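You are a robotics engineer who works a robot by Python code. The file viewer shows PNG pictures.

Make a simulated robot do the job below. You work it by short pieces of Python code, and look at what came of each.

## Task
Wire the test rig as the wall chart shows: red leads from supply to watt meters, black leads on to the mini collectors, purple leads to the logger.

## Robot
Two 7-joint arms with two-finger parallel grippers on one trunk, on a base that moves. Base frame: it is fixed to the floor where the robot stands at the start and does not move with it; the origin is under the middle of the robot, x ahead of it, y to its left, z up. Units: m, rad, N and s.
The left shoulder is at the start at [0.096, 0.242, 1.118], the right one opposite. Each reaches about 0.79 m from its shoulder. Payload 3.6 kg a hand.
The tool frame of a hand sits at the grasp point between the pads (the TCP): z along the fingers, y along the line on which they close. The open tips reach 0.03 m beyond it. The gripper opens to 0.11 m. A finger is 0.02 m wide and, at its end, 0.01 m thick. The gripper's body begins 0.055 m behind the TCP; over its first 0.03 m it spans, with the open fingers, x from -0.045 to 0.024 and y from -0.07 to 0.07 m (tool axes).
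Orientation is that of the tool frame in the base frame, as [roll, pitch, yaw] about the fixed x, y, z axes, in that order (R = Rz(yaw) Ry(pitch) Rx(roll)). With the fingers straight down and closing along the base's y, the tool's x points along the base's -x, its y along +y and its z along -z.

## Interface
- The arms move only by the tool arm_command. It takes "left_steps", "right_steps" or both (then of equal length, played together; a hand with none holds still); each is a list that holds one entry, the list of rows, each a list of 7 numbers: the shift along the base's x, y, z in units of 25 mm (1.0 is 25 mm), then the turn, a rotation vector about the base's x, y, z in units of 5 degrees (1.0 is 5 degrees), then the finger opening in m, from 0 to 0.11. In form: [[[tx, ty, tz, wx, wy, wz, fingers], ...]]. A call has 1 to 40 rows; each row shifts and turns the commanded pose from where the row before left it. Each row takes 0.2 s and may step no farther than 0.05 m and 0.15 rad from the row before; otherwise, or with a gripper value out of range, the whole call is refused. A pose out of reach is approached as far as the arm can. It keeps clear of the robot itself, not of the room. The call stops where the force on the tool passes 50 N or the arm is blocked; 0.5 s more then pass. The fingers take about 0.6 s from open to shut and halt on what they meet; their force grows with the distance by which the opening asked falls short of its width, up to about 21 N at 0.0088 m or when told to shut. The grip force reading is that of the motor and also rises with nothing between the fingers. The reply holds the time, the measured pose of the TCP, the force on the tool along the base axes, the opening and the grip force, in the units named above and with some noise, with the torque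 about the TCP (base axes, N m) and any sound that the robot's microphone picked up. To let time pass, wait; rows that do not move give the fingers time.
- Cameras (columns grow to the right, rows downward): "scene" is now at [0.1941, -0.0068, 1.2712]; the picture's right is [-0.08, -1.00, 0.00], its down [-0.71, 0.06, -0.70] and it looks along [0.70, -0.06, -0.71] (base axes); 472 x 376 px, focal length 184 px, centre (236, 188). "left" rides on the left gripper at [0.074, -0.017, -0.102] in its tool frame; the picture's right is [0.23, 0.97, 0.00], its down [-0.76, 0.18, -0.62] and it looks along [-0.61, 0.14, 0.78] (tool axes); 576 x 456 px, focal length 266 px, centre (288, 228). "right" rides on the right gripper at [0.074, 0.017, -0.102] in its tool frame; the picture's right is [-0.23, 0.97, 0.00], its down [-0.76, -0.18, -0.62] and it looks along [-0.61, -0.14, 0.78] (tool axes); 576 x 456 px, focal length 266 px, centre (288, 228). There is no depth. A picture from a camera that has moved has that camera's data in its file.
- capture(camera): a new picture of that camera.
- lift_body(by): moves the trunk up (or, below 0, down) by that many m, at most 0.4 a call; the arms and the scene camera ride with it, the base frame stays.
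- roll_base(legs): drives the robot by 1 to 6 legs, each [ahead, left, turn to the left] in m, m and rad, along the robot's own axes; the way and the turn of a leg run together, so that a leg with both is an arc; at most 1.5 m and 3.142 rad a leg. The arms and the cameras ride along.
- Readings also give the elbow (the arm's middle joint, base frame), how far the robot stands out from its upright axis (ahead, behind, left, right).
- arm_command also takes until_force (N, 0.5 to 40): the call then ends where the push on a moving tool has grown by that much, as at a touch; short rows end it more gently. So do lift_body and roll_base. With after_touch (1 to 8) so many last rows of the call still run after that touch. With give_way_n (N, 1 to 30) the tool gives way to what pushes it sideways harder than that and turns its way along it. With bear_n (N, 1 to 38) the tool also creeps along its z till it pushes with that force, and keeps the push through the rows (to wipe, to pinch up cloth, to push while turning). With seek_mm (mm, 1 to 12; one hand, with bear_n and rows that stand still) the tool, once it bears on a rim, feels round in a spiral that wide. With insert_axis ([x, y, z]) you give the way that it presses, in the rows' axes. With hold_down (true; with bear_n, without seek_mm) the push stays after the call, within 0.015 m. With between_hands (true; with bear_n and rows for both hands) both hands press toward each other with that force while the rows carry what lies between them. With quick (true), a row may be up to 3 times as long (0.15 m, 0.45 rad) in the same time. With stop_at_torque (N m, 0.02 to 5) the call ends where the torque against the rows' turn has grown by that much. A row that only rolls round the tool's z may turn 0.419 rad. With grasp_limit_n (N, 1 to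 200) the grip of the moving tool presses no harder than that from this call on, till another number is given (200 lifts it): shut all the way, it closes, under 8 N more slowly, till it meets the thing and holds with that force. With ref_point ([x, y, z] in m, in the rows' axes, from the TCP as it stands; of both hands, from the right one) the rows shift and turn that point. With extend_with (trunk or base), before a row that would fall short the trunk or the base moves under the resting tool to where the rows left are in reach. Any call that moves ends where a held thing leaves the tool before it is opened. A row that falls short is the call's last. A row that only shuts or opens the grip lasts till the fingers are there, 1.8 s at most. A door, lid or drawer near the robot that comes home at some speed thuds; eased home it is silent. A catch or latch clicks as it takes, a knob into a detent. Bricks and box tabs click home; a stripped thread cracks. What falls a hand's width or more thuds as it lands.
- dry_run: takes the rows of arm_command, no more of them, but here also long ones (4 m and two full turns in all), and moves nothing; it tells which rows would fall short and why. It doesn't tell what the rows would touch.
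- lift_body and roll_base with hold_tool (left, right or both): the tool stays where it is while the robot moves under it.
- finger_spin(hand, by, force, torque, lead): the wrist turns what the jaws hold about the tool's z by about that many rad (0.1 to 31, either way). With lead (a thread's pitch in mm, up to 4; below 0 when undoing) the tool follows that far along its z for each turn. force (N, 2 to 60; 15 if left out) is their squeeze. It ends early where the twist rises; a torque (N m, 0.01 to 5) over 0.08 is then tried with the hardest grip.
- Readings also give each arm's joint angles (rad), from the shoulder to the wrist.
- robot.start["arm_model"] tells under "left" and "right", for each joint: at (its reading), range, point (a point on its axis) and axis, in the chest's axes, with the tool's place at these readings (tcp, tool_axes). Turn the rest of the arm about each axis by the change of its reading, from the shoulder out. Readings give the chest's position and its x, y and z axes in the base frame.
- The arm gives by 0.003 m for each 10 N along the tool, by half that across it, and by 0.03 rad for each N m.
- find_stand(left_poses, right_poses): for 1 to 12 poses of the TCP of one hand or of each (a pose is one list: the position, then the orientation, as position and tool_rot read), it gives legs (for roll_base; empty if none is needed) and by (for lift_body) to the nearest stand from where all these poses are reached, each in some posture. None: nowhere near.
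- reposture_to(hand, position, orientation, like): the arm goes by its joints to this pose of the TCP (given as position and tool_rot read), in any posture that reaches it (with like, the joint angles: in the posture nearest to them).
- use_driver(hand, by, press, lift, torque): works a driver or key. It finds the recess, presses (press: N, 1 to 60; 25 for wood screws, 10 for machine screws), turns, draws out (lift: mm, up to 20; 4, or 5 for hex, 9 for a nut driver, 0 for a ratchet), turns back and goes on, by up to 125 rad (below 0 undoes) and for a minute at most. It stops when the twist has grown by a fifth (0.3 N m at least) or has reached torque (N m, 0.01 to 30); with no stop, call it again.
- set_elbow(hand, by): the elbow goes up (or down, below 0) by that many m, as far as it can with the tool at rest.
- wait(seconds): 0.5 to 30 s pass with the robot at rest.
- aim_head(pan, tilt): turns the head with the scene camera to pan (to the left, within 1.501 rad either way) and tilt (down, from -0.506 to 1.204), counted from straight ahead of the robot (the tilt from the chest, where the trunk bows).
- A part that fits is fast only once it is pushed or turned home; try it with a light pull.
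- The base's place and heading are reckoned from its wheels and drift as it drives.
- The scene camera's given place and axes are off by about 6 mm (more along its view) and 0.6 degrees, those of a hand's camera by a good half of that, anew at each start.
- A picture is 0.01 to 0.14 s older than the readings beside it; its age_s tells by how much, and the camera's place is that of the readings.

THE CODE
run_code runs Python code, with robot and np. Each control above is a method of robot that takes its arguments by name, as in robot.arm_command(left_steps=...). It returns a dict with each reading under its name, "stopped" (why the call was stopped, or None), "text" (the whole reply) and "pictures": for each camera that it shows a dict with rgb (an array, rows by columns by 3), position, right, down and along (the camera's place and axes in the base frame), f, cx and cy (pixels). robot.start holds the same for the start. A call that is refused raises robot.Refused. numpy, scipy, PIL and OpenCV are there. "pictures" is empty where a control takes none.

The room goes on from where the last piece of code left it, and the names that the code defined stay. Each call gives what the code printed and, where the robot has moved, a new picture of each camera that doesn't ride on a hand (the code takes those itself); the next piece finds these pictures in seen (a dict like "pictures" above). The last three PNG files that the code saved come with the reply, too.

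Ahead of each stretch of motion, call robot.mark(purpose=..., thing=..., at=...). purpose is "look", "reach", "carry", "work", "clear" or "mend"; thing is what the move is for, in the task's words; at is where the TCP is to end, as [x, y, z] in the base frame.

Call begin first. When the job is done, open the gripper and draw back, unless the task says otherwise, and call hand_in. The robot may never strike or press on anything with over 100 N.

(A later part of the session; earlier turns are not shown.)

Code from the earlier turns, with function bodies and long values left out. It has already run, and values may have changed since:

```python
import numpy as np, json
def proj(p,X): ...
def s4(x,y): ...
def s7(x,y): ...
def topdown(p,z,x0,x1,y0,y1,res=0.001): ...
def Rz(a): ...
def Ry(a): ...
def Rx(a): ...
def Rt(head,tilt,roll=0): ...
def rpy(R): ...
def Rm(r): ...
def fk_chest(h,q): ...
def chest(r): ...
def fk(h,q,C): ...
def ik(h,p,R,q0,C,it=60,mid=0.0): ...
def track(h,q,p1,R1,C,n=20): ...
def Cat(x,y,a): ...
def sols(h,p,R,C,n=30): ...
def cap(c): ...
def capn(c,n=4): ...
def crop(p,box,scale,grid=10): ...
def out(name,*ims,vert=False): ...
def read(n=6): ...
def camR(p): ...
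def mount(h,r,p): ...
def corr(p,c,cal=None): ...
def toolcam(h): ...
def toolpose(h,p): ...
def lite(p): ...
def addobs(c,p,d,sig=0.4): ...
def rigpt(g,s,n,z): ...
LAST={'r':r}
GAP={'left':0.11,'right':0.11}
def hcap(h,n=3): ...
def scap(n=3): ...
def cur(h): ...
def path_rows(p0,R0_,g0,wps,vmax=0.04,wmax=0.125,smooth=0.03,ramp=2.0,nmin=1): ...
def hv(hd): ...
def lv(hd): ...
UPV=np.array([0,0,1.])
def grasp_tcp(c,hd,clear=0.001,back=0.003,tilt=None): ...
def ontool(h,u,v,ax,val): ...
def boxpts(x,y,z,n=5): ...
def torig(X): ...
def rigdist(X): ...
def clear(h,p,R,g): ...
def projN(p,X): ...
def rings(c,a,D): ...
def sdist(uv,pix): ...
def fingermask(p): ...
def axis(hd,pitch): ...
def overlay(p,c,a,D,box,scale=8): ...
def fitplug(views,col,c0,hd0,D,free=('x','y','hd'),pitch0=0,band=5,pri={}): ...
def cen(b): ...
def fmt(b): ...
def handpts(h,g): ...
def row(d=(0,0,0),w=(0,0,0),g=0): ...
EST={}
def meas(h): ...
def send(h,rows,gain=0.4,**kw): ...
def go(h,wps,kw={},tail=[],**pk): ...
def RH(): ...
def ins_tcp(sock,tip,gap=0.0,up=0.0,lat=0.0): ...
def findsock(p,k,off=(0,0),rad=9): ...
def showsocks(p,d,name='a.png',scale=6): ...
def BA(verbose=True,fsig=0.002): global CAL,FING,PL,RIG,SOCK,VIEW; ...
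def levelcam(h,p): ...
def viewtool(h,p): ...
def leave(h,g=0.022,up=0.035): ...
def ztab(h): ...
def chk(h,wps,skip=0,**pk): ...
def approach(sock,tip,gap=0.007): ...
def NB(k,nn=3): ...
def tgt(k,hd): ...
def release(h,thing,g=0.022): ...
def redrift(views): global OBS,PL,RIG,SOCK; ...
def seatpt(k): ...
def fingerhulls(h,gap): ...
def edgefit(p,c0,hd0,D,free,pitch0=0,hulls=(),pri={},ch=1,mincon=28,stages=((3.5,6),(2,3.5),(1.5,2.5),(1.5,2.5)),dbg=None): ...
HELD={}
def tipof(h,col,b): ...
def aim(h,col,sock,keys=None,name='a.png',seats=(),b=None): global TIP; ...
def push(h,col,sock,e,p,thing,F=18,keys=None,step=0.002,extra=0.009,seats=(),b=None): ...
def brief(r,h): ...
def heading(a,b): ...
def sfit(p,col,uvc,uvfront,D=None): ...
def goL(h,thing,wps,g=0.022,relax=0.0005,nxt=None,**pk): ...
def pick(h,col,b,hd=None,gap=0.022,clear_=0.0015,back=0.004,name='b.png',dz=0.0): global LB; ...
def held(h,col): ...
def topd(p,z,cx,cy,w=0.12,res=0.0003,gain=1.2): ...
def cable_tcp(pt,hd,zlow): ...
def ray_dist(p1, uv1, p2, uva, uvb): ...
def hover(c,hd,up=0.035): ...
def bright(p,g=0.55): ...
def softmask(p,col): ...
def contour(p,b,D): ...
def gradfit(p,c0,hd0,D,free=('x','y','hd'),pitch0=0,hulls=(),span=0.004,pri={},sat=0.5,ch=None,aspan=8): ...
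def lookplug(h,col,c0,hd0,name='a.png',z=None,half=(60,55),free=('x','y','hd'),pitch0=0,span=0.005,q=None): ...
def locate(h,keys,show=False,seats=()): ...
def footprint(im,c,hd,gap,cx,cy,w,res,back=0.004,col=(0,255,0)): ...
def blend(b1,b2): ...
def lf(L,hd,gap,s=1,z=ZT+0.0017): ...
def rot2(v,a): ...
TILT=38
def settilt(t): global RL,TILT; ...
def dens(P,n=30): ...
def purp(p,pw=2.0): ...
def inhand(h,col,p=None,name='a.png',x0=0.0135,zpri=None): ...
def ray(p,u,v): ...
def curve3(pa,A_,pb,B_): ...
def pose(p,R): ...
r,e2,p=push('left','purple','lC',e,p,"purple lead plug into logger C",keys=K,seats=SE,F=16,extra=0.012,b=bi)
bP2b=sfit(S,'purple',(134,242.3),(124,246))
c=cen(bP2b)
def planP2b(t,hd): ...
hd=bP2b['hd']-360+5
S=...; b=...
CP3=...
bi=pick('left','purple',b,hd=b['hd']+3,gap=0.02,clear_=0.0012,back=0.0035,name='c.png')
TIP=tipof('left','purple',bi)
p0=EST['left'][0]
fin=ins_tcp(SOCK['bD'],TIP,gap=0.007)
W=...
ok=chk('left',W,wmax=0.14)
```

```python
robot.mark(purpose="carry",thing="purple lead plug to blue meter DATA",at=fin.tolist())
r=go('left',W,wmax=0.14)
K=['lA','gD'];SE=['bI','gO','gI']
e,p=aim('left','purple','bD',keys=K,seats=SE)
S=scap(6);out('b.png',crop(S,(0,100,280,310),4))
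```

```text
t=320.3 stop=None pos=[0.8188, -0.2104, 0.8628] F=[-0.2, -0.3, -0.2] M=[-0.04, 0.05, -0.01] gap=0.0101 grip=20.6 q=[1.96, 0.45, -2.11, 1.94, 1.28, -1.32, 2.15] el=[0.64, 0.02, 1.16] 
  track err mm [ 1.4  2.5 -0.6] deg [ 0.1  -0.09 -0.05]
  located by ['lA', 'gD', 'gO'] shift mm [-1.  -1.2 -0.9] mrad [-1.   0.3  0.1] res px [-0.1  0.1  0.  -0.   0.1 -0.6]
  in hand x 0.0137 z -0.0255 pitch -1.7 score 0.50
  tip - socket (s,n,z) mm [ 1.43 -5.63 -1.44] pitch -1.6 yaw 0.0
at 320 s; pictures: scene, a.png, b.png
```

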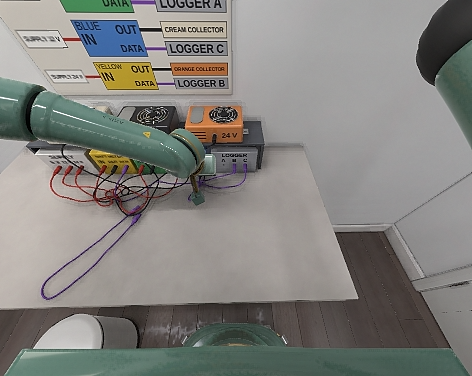

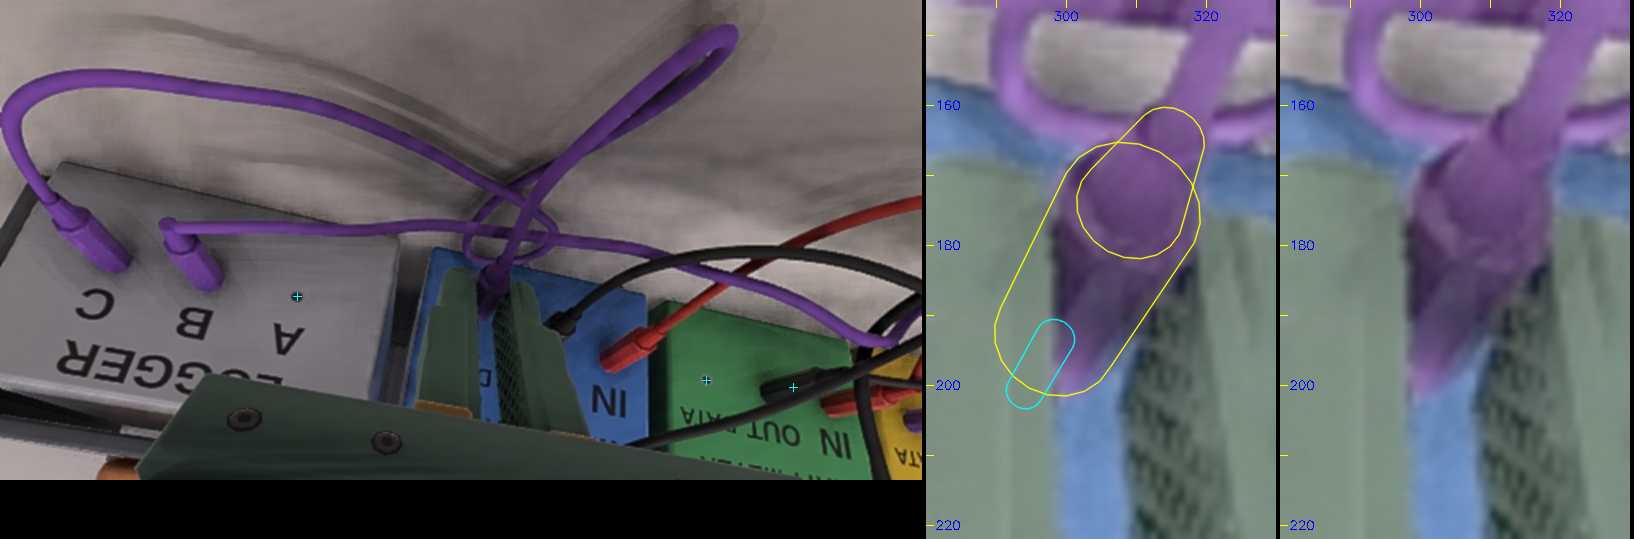

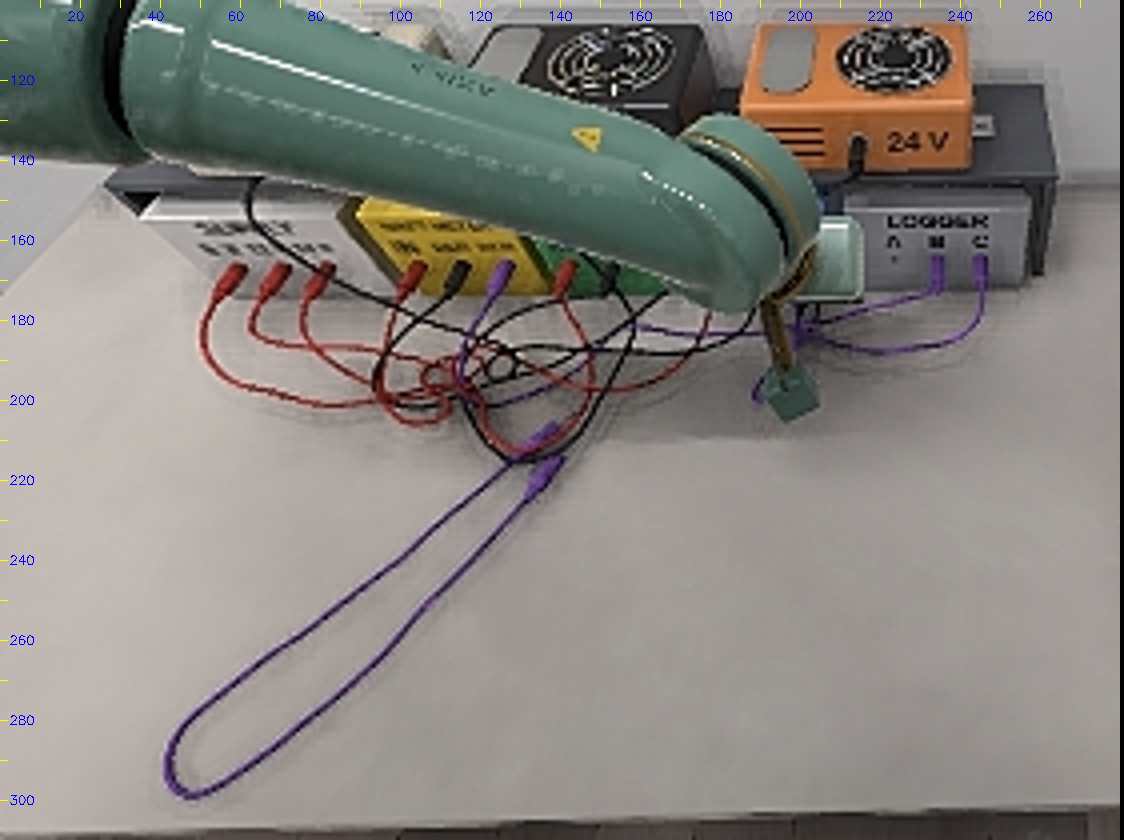

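```python
bi=dict(HELD['left']);bi['pitch']=-1.2;bi['x']=0.0143;bi['z']=-0.0258
e,p=aim('left','purple','bD',keys=K,seats=['bI','gI'],b=bi)
r,e2,p=push('left','purple','bD',e,p,"purple lead plug into blue meter DATA",keys=K,seats=['bI','gI'],F=16,extra=0.012,b=bi)
S=scap(10);out('b.png',crop(S,(90,150,190,250),10))
```

```text
located by ['lA', 'gD'] shift mm [-0.9 -1.2 -0.8] mrad [-0.7  0.3  0. ] res px [-0.1  0.   0.  -0.1]
  in hand x 0.0133 z -0.0252 pitch -1.2 score 0.49
  tip - socket (s,n,z) mm [ 1.43 -5.05 -1.49] pitch -1.1 yaw -0.0
t=324.1 stop=stopped in row 17 (left hand): the force on the tool changed by as much as was asked; the commanded pose now l pos=[0.8404, -0.2109, 0.8658] F=[-4.1, -0.1, 1.9] M=[0.0, 0.07, 0.06] gap=0.0101 grip=21.0 q=[1.95, 0.44, -2.09, 1.85, 1.32, -1.29, 2.06] el=[0.64, 0.02, 1.15] ['heard: snap']
  located by ['lA', 'gD'] shift mm [-0.4  0.4 -0.5] mrad [-0.8  0.1  0.6] res px [-0.   0.1  0.  -0.1]
  in hand x 0.0144 z -0.0262 pitch -0.7 score 0.58
  tip - socket (s,n,z) mm [ 0.17 14.54 -0.29] pitch -1.8 yaw 0.1
at 324 s; pictures: scene, a.png, b.png
```

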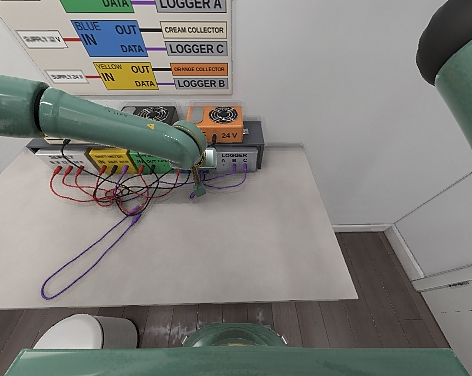

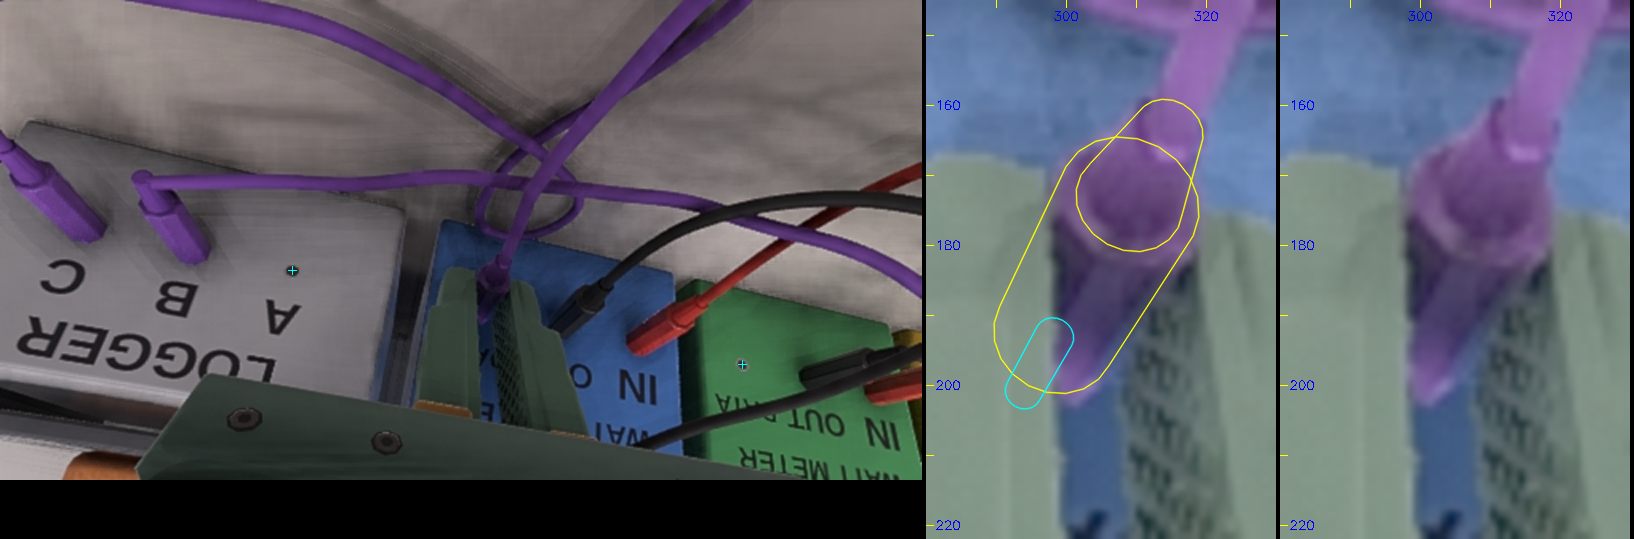

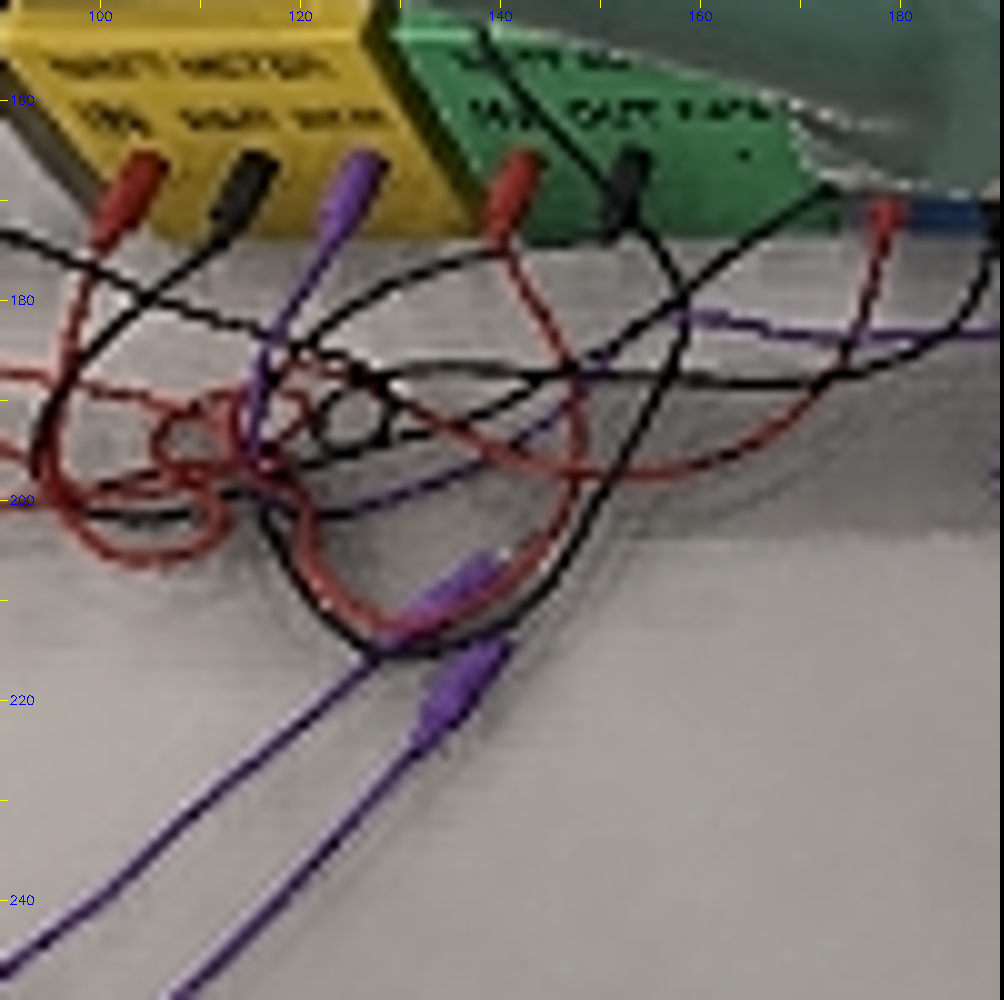

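```python
bP1b=sfit(S,'purple',(137,217.5),(141,212))
c=cen(bP1b);LB=0.025
p0,R0_=EST['left']
settilt(38)
for hd in (-20,-28,-35):
    GAP['left']=0.02
    W=[(p0+UPV*0.028-hv(RH())*0.025,R0_,0.02,0.025),(np.array([0.765,-0.19,0.935]),Rt(0,24),0.02,0.035),(np.array([0.72,-0.11,0.945]),Rt(-10,18),0.02),(np.array([0.665,-0.055,0.905]),Rt(hd,26),0.02),(hover(c,hd,0.03),Rt(hd,TILT),0.02,0.025)]
    print(hd);ok=chk('left',W+[(grasp_tcp(c,hd),Rt(hd,TILT),0.02),(grasp_tcp(c,hd)-hv(-20)*0.03,Rt(hd-5,TILT-3),0.02)],skip=2,wmax=0.14)
GAP['left']=0.0
```

```text
scene fit [ 0.6846 -0.0593  0.804 ] hd -12.9 (-13.4) rms 0.39 rig [ 0.014 -0.165]
-20
rows 14 | body-rig [39, 50, 66, 85, 101, 113, 126, 142, 161, 173, 171, 172, 179, 185] | finger-rig [5, 16, 36, 58, 81, 98, 113, 129, 145, 154, 153, 157, 167, 175] | table [0.0451 0.0005] | every row is in reach
-28
rows 14 | body-rig [39, 51, 67, 86, 103, 115, 126, 141, 158, 168, 165, 166, 173, 179] | finger-rig [5, 17, 37, 60, 83, 100, 114, 129, 144, 152, 152, 154, 166, 174] | table [0.0451 0.0005] | every row is in reach
-35
rows 15 | body-rig [39, 50, 67, 85, 102, 114, 124, 135, 147, 159, 162, 158, 158, 166, 171] | finger-rig [5, 17, 36, 59, 82, 98, 112, 124, 135, 147, 152, 150, 153, 165, 172] | table [0.0451 0.0005] | every row is in reach
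at 324 s; pictures: scene
```

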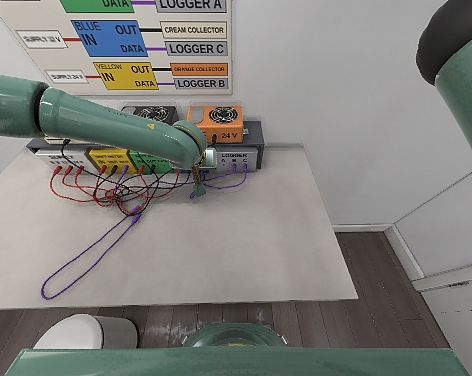

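```python
hd=-18
W=[(p0+UPV*0.028-hv(RH())*0.025,R0_,0.02,0.025),(np.array([0.765,-0.19,0.935]),Rt(0,24),0.02,0.035),(np.array([0.72,-0.11,0.945]),Rt(-8,20),0.02),(np.array([0.665,-0.06,0.905]),Rt(hd,27),0.02),(hover(c,hd,0.03),Rt(hd,TILT),0.02,0.025)]
GAP['left']=0.02;ok=chk('left',W+[(grasp_tcp(c,hd),Rt(hd,TILT),0.02)],skip=2,wmax=0.14);GAP['left']=0.0
if ok:
    r=goL('left',"purple lead plug in blue meter DATA",W[:3],g=0.02,nxt=("purple lead plug",grasp_tcp(c,hd)),wmax=0.14)
    H1=hcap('left',5)
    r=go('left',W[3:],wmax=0.14)
    b,q=lookplug('left','purple',c,-15)
    S1=scap(8)
    out('b.png',crop(bright(H1,0.7),(0,0,576,300),3))
    out('c.png',crop(S1,(60,120,260,260),7))
```

```text
rows 13 | body-rig [39, 50, 67, 85, 103, 116, 129, 147, 166, 175, 172, 168, 165] | finger-rig [5, 17, 36, 59, 82, 99, 114, 131, 148, 155, 153, 150, 148] | table [0.0399 0.001 ] | every row is in reach
t=325.3 stop=None pos=[0.8395, -0.2132, 0.8642] F=[0.7, 0.5, 0.3] M=[0.0, -0.01, -0.02] gap=0.0203 grip=0.1 q=[1.94, 0.44, -2.09, 1.86, 1.3, -1.28, 2.07] el=[0.64, 0.02, 1.15] 
  track err mm [ 0.6 -1.5 -0.9] deg [-0.38 -0.39  0.1 ]
t=327.3 stop=None pos=[0.7226, -0.1097, 0.944] F=[0.1, 0.8, 0.6] M=[0.01, -0.01, 0.02] gap=0.0203 grip=0.0 q=[2.22, 0.99, -2.07, 2.3, 1.72, -1.35, 1.51] el=[0.52, 0.15, 1.19] 
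  track err mm [ 2.3  0.8 -0.9] deg [-0.51 -0.4   0.07]
t=328.5 stop=None pos=[0.6685, -0.0647, 0.8986] F=[0.0, -0.5, 0.0] M=[0.0, 0.0, -0.02] gap=0.0203 grip=0.0 q=[2.08, 1.38, -2.13, 2.51, 1.31, -1.2, 1.25] el=[0.42, 0.19, 1.13] ['left hand out of reach, approached as far as the arm can: row 4 (row 4: joint 4 at its end (1 is at the shoulder); short by 0.019 m and 0.07 rad)']
  track err mm [  6.8 -12.3  39.6] deg [2.58 8.53 0.97]
  plug [ 0.6828 -0.0569  0.804 ] hd -14.0 pitch 0.0 rms 0.21 score 0.00
at 329 s; pictures: scene, a.png, b.png, c.png
```

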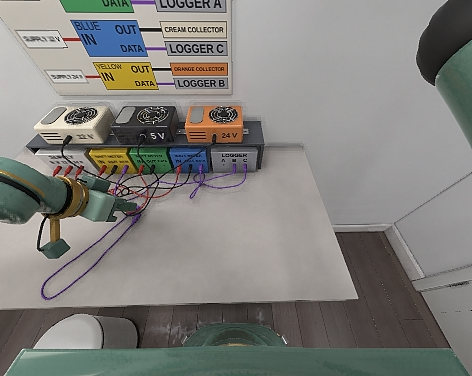

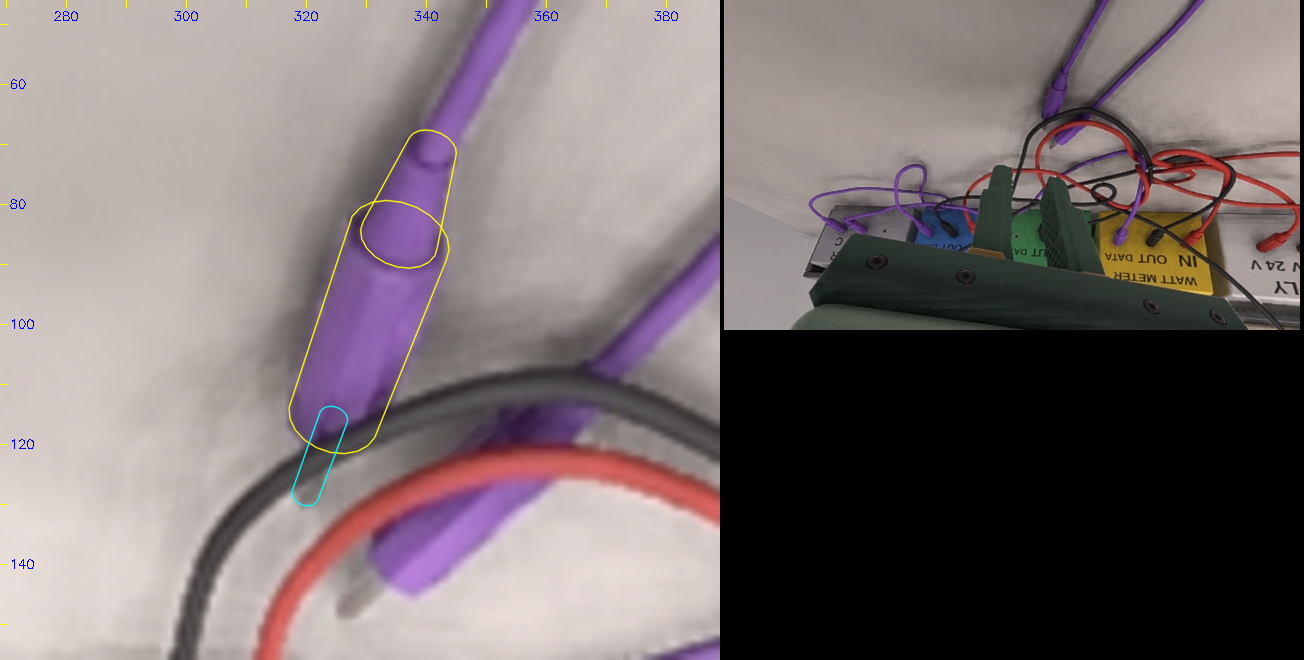

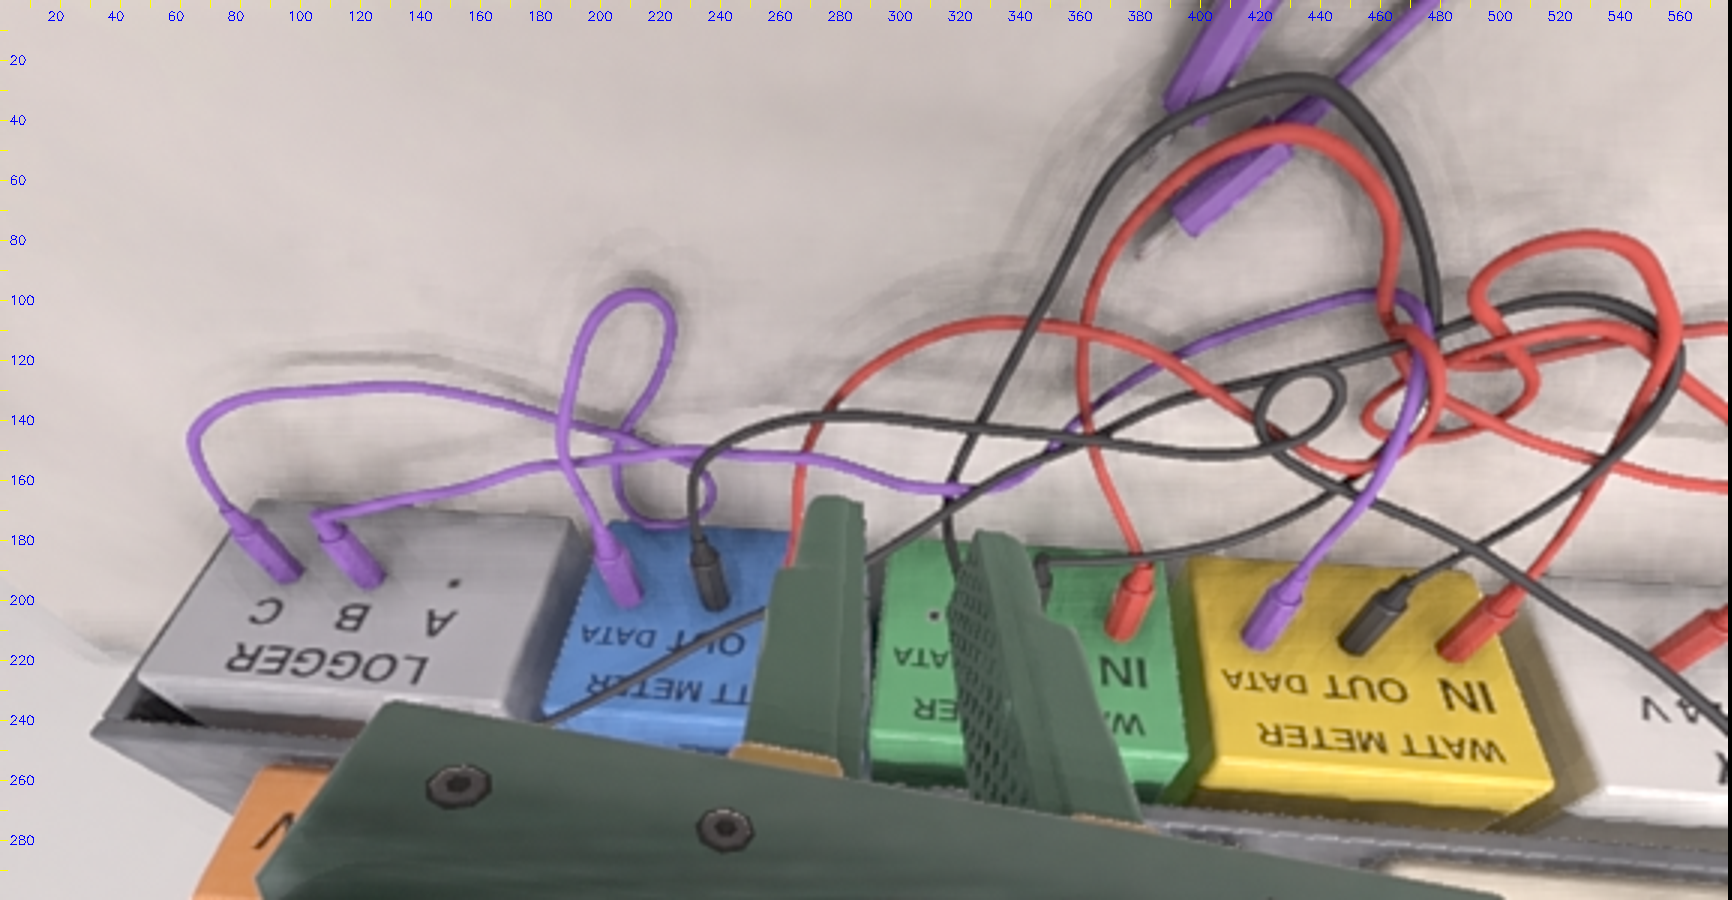

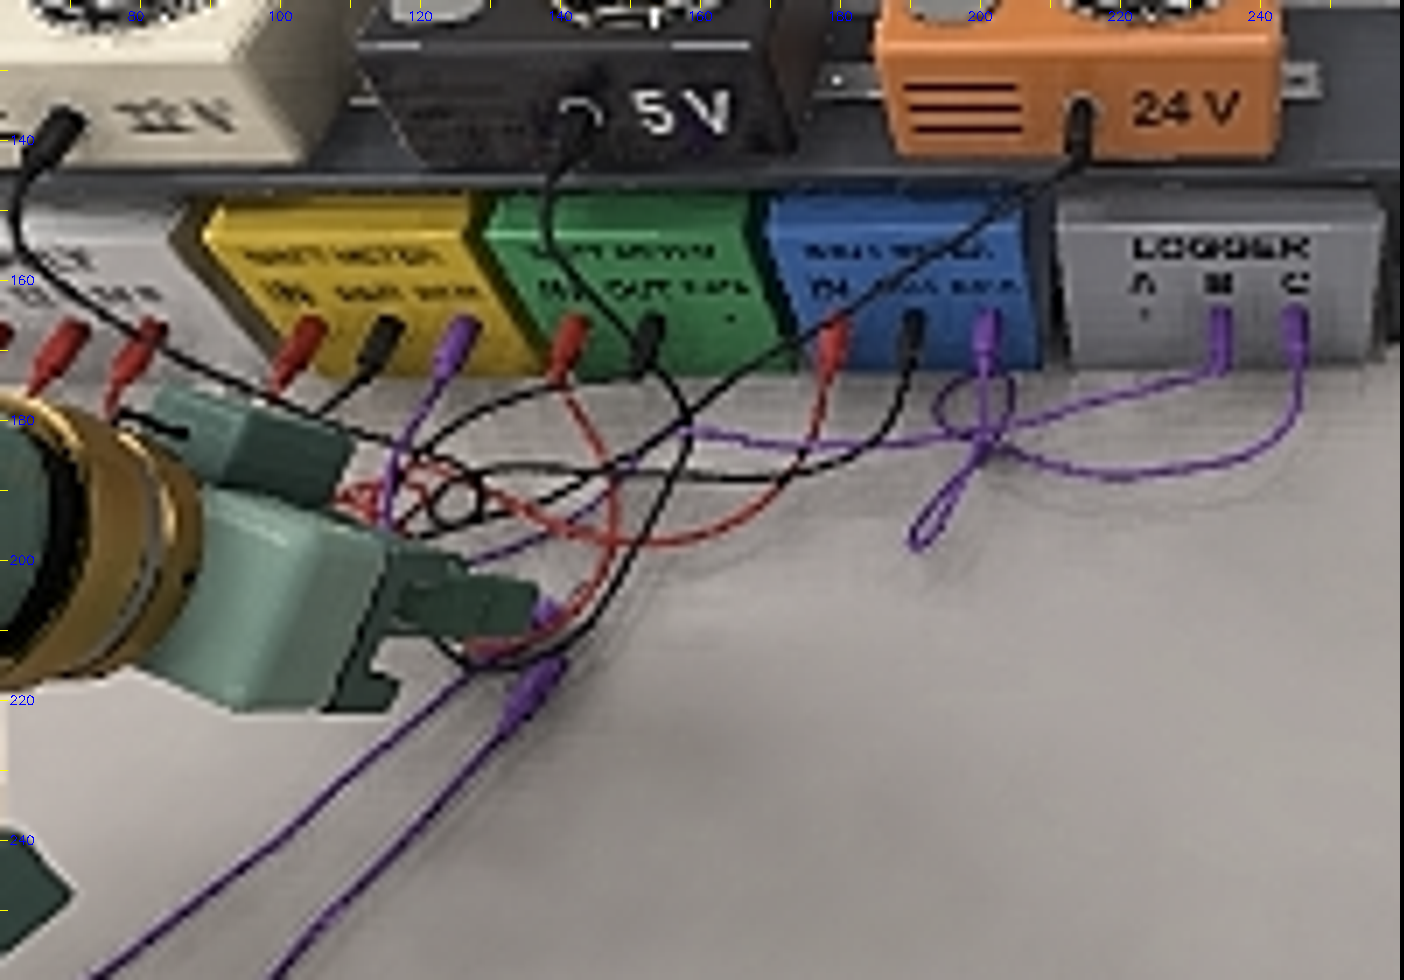

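```python
r=LAST['r'];print(r['text'][:1500])
def shoulder(r=None):
    r=r or LAST['r'];return np.array(r['chest position'])+np.array(r['chest axes']).T@np.array([0.0193,0.2417,0.0])
print([k for k in r.keys()])
```

```text
clock: 328.5
left_position: [0.6685, -0.0647, 0.8986]
left_tool_rot: [-3.14, 0.509, 2.845]
left_wrist_force: [0.0, -0.5, 0.0]
left_moment: [0.0, 0.0, -0.02]
left_finger_gap: 0.0203
left_finger_force: 0.0
left_joint angles: [2.075, 1.379, -2.133, 2.512, 1.307, -1.199, 1.246]
left_elbow: [0.4199, 0.1932, 1.1294]
left hand out of reach, approached as far as the arm can: row 4 (row 4: joint 4 at its end (1 is at the shoulder); short by 0.019 m and 0.07 rad)
right_position: [0.662, -0.8331, 1.099]
right_tool_rot: [-3.141, -0.001, -3.062]
right_wrist_force: [1.0, 0.2, 0.0]
right_moment: [-0.04, -0.04, -0.03]
right_finger_gap: 0.1099
right_finger_force: 0.0
right_joint angles: [2.068, -0.152, 1.271, 1.909, 0.382, 2.234, 0.499]
right_elbow: [0.6899, -0.5546, 1.2158]
left joints allow a turn about the tool's z of: [4.189, -1.745]
trunk travel left (down, up): [-0.238, 0.525]
robot x, y, heading: [0.279, -0.3576, 0.079]
stands out: [0.461, 0.296, 0.61, 0.569]
chest position: [0.3561, -0.3561, 1.1245]
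chest axes: [[0.9748, 0.0764, -0.2095], [-0.078, 0.9969, 0.0003], [0.2089, 0.0161, 0.9778]]
head pan, tilt: [0.0, 0.922]
stops so far: 1, the hardest at 65 N
['stopped', 'text', 'clock', 'left_position', 'left_tool_rot', 'left_wrist_force', 'left_moment', 'left_finger_gap', 'left_finger_force', 'left_joint angles', 'left_elbow', 'left hand out of reach, approached as far as the arm can', 'right_position', 'right_tool_rot', 'right_wrist_force', 'right_moment', 'right_finger_gap', 'right_finger_force', 'right_joint angles', 'right_elbow', "left joints allow a turn about the tool's z of", 'trunk travel left (down, up)', 'robot x, y, heading', 'stands out', 'chest position', 'chest axes', 'head pan, tilt', 'stops so far', 'pictures']
at 329 s; pictures: none, as the robot has not moved
```

```python
def shoulder(r=None):
    r=r or LAST['r'];return np.array(r['chest position'])+np.array(r['chest axes']).T@np.array([0.0193,0.2417,0.0])
def wd(p,R,sh=None): return np.linalg.norm(np.array(p)-R[:,2]*0.19-(shoulder() if sh is None else sh))
print('now',wd(*EST['left']),shoulder())
tests={'P1b hover':(hover(c,-15,0.03),Rt(-15,38)),'P1b grasp':(grasp_tcp(c,-15),Rt(-15,38)),'P1b back':(grasp_tcp(c,-15)-hv(-15)*0.025,Rt(-15,38)),'P1b up':(np.array([0.65,-0.06,0.89]),Rt(-10,30)),
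 'over':(np.array([0.72,-0.1,0.93]),Rt(5,30)),'pinch':(np.array([0.64,-0.005,0.83]),Rt(-28,15)),'pulled':(np.array([0.58,0.03,0.83]),Rt(-28,15)),'P1a hover':(hover([0.65,0.0],-32,0.03),Rt(-32,38)),'P1a up':(np.array([0.65,-0.1,0.89]),Rt(-25,25)),'to lA':(np.array([0.74,-0.25,0.9]),Rt(0,33))}
for k,(p_,R_) in tests.items(): print(k,[round(wd(p_,R_,shoulder()+np.array([dx,0,dz])),3) for dx,dz in ((0,0),(-0.02,0.06),(-0.03,0.1),(-0.04,0.15))])
CK3=curve3(H1,[(317,185),(316,170),(325,142),(340,112),(358,78),(378,48),(405,33),(435,26)],S1,[(138,146),(139,156),(146,164),(154,173),(158,180),(156,190),(151,200),(146,208),(139,214),(132,215.5),(126,213)])
CK2=curve3(H1,[(200,233),(250,206),(292,185),(318,170),(345,154),(385,136),(420,126)],S1,[(214,143),(197,155),(180,165),(168,172.5),(158,180),(148,186),(138,191),(128,194.5),(118,197)])
CK1=curve3(H1,[(235,153),(265,139),(300,140),(340,145),(380,149),(420,151)],S1,[(190,173),(187,182),(180,186.5),(168,188.5),(150,187.5),(135,186.5),(128,187)])
CP3=curve3(H1,[(270,153),(300,161),(325,163),(345,155),(370,131),(400,116)],S1,[(200,182),(185,183.5),(170,183),(160,181.5),(154,183),(147,190),(138,196),(127,200.5)])
for n_,C in (('K3',CK3),('K2',CK2),('K1',CK1),('P3',CP3)):
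    print(n_,'(s,n,z) rel gD mm');print(np.c_[np.round((torig(C[:,:3])-torig(SOCK['gD']))*1000),np.round(C[:,3],1)])
```

```text
now 0.24357615600736807 [ 0.3561 -0.1137  1.1205]
P1b hover [np.float64(0.24), np.float64(0.288), np.float64(0.32), np.float64(0.362)]
P1b grasp [np.float64(0.26), np.float64(0.311), np.float64(0.345), np.float64(0.387)]
P1b back [np.float64(0.245), np.float64(0.296), np.float64(0.331), np.float64(0.375)]
P1b up [np.float64(0.222), np.float64(0.263), np.float64(0.292), np.float64(0.331)]
over [np.float64(0.271), np.float64(0.302), np.float64(0.325), np.float64(0.356)]
pinch [np.float64(0.294), np.float64(0.336), np.float64(0.365), np.float64(0.403)]
pulled [np.float64(0.268), np.float64(0.31), np.float64(0.339), np.float64(0.377)]
P1a hover [np.float64(0.28), np.float64(0.32), np.float64(0.349), np.float64(0.387)]
P1a up [np.float64(0.234), np.float64(0.273), np.float64(0.301), np.float64(0.337)]
to lA [np.float64(0.318), np.float64(0.351), np.float64(0.375), np.float64(0.407)]
K3 (s,n,z) rel gD mm
[[   4.   -63.    25.     0.1]
 [   2.   -65.     9.     0.1]
 [   8.   -82.    -9.     0.1]
 [  18.  -102.   -24.     0.1]
 [  28.  -127.   -30.     0.1]
 [  37.  -149.   -27.     0.1]
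 [  53.  -157.   -31.     0. ]
 [  56.  -177.    10.     0.8]]
K2 (s,n,z) rel gD mm
[[-113.    -4.    48.     0.1]
 [ -57.   -41.    36.     0. ]
 [ -19.   -48.    13.     0. ]
 [   4.   -52.    -4.     0. ]
 [  27.   -74.    -4.     0. ]
 [  58.   -90.   -10.     0. ]
 [  86.   -94.   -20.     0. ]]
K1 (s,n,z) rel gD mm
[[ -38.  -158.    91.     0. ]
 [ -40.  -100.    13.     0. ]
 [ -14.   -89.    -1.     0.1]
 [  20.   -87.     0.     0.1]
 [  57.   -76.   -10.     0. ]
 [  93.   -75.   -12.     0. ]]
P3 (s,n,z) rel gD mm
[[ -43.   -60.   -15.     0. ]
 [ -10.  -115.    50.     0. ]
 [   9.   -78.    13.     0.8]
 [  31.   -52.   -26.     0. ]
 [  47.   -84.   -23.     0. ]
 [  73.   -90.   -38.     0.1]]
at 329 s; pictures: none, as the robot has not moved
```

```python
robot.mark(purpose="reach",thing="purple lead plug",at=grasp_tcp(cen(b),-14).tolist())
r=robot.lift_body(by=0.1,hold_tool='left');LAST['r']=r;brief(r,'left');EST['left']=meas('left')
print(shoulder(),wd(*EST['left']),r['right_position'])
c=cen(b);hd=-14
W=[(hover(c,hd,0.028),Rt(hd,TILT),0.02,0.02)]
if not r['stopped'] and chk('left',W+[(grasp_tcp(c,hd),Rt(hd,TILT),0.02)]):
    r=go('left',W)
    b,q=lookplug('left','purple',c,hd)
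    im=topd(bright(q,0.7),0.804,0.685,-0.05,0.05,0.000125,1.0);footprint(im,cen(b),b['hd'],0.018,0.685,-0.05,0.05,0.000125);out('b.png',im)
```

```text
t=330.6 stop=None pos=[0.6682, -0.0652, 0.8999] F=[-0.5, 0.0, 0.5] M=[-0.03, 0.0, 0.03] gap=0.0203 grip=0.0 q=[1.75, 1.18, -2.26, 2.26, 0.89, -0.92, 1.37] el=[0.44, 0.17, 1.21] 
[ 0.3243 -0.1165  1.2199] 0.30931389650818647 [0.6641, -0.8318, 1.1997]
rows 5 | body-rig [175, 176, 176, 172, 169] | finger-rig [153, 154, 155, 153, 151] | table [0.0399 0.001 ] | every row is in reach
t=332.1 stop=None pos=[0.6596, -0.0506, 0.8594] F=[0.4, -0.5, -0.8] M=[0.01, 0.01, -0.05] gap=0.0203 grip=0.0 q=[1.48, 1.23, -2.18, 2.22, 0.37, -0.83, 1.62] el=[0.42, 0.18, 1.18] 
  track err mm [0.5 0.3 2.4] deg [-0.23  0.12 -0.31]
  plug [ 0.6827 -0.0567  0.804 ] hd -13.4 pitch 0.0 rms 0.14 score 0.00
at 332 s; pictures: scene, a.png, b.png
```

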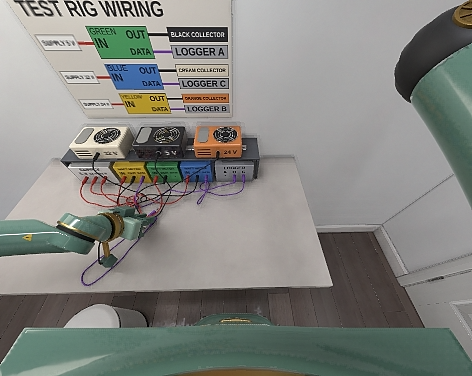

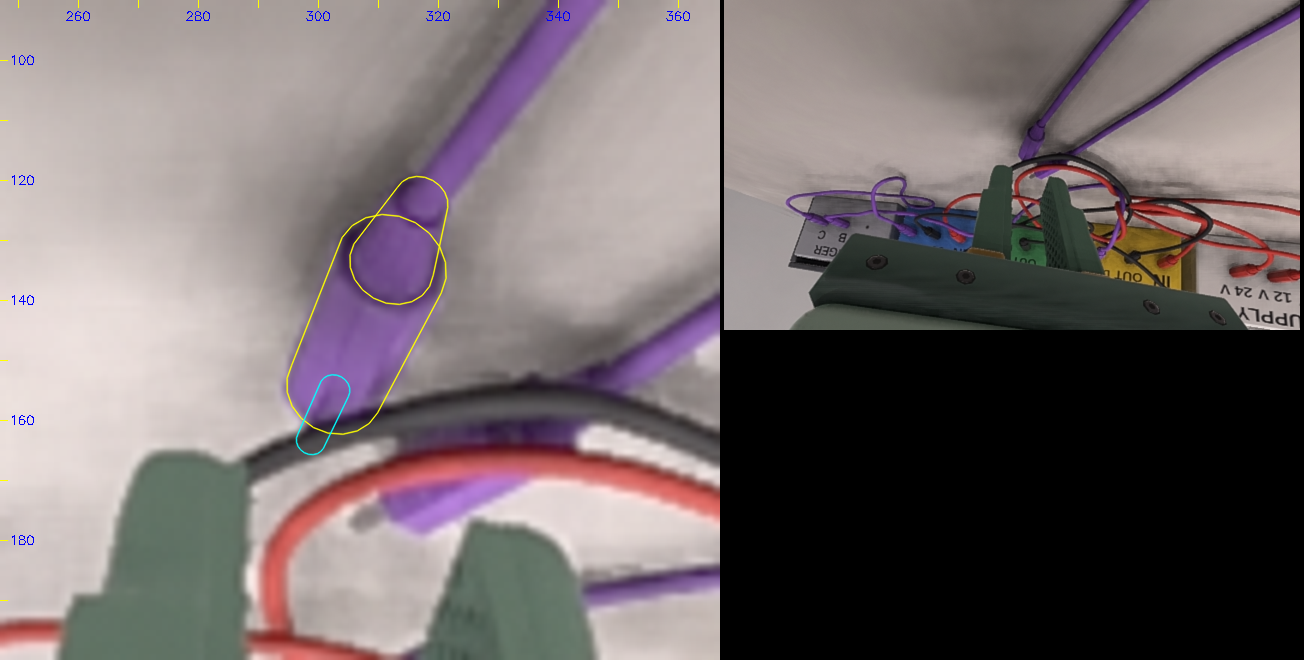

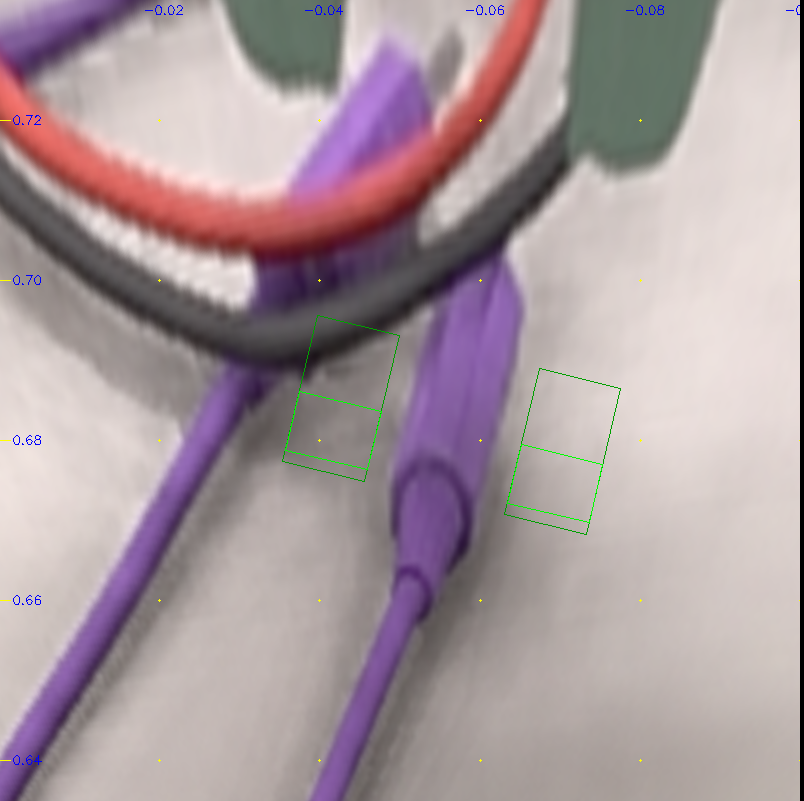

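```python
bi=pick('left','purple',b,gap=0.017,clear_=0.001,back=0.004,name='c.png');p0=EST['left'][0]
print(held('left','purple'),'z table',0.804-p0[2],'x look',(cen(b)-p0)@hv(b['hd']))
bi['pitch']=-1.0;TIP=tipof('left','purple',bi);fin=ins_tcp(SOCK['gD'],TIP,gap=0.007);h0=b['hd']
W=[(p0-hv(h0)*0.02+UPV*0.005,Rt(h0,TILT),0,0.015),(p0-hv(h0)*0.022+UPV*0.035-lv(0)*0.012,Rt(h0+3,TILT),0,0.025),(ins_tcp(SOCK['gD'],TIP,gap=0.10,up=0.05,lat=-0.02),Rt(0,TILT),0,0.03),(ins_tcp(SOCK['gD'],TIP,gap=0.045,up=0.048,lat=-0.018),Rt(RH(),TILT),0,0.025)]
W2=[(ins_tcp(SOCK['gD'],TIP,gap=0.012,up=0.036,lat=-0.006),Rt(RH(),TILT),0,0.015),(ins_tcp(SOCK['gD'],TIP,gap=0.007,up=0.015),Rt(RH(),TILT),0,0.012),(fin,Rt(RH(),TILT),0,0.01)]
print([round(wd(w[0],w[1]),3) for w in W+W2]);ok=chk('left',W+W2)
```

```text
t=334.2 stop=None pos=[0.6667, -0.0546, 0.8301] F=[-0.1, -0.5, 1.6] M=[0.05, 0.0, 0.01] gap=0.0101 grip=21.0 q=[1.37, 1.16, -2.14, 2.13, 0.27, -0.82, 1.71] el=[0.44, 0.17, 1.16] 
  track err mm [ 0.2 -1.4  0.1] deg [ 0.01 -0.07 -0.21]
  in hand x 0.0180 z -0.0234 pitch 3.6 score 0.59
True z table -0.025328046535025295 x look 0.017634177930010785
[np.float64(0.328), np.float64(0.3), np.float64(0.313), np.float64(0.363), np.float64(0.396), np.float64(0.41), np.float64(0.417)]
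rows 17 | body-rig [174, 182, 192, 194, 187, 178, 166, 148, 126, 107, 92, 80, 73, 70, 69, 68, 66] | finger-rig [156, 165, 172, 170, 158, 142, 126, 106, 84, 64, 49, 37, 30, 27, 26, 26, 26] | table [0.0403 0.0014] | every row is in reach
at 334 s; pictures: scene, c.png
```

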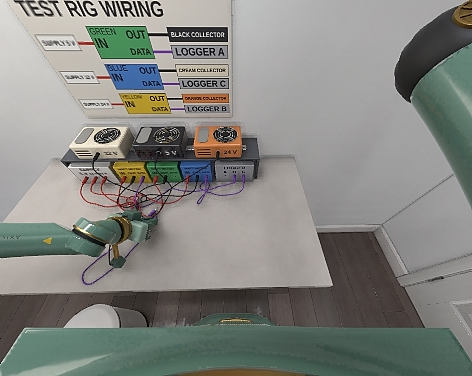

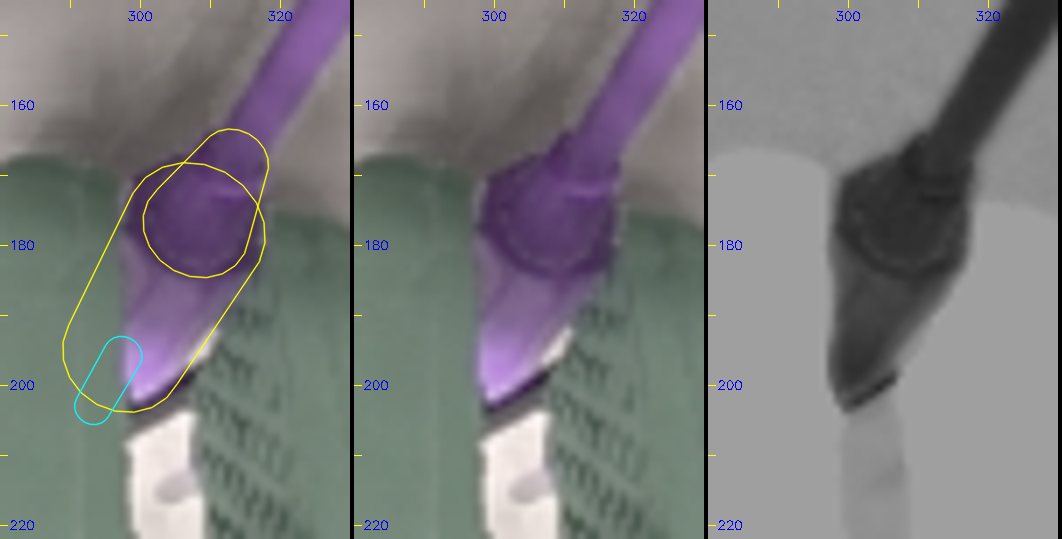

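```python
robot.mark(purpose="carry",thing="purple lead plug to green meter DATA",at=fin.tolist())
r=go('left',W)
H=hcap('left',6);S=scap(8);bi=inhand('left','purple',H,name='c.png',zpri=-0.0253)
out('a.png',crop(bright(H,0.7),(0,0,576,300),3))
out('b.png',crop(S,(40,120,270,300),6))
```

```text
t=336.8 stop=None pos=[0.7643, -0.1175, 0.9091] F=[0.2, 0.0, -0.4] M=[-0.03, -0.01, 0.02] gap=0.0101 grip=21.5 q=[1.5, 0.83, -1.91, 2.04, 0.88, -1.34, 1.98] el=[0.53, 0.11, 1.17] 
  track err mm [-0.6  1.3 -0.5] deg [-0.08  0.15 -0.25]
  in hand x 0.0206 z -0.0252 pitch -1.0 score 0.73
at 337 s; pictures: scene, c.png, a.png, b.png
```

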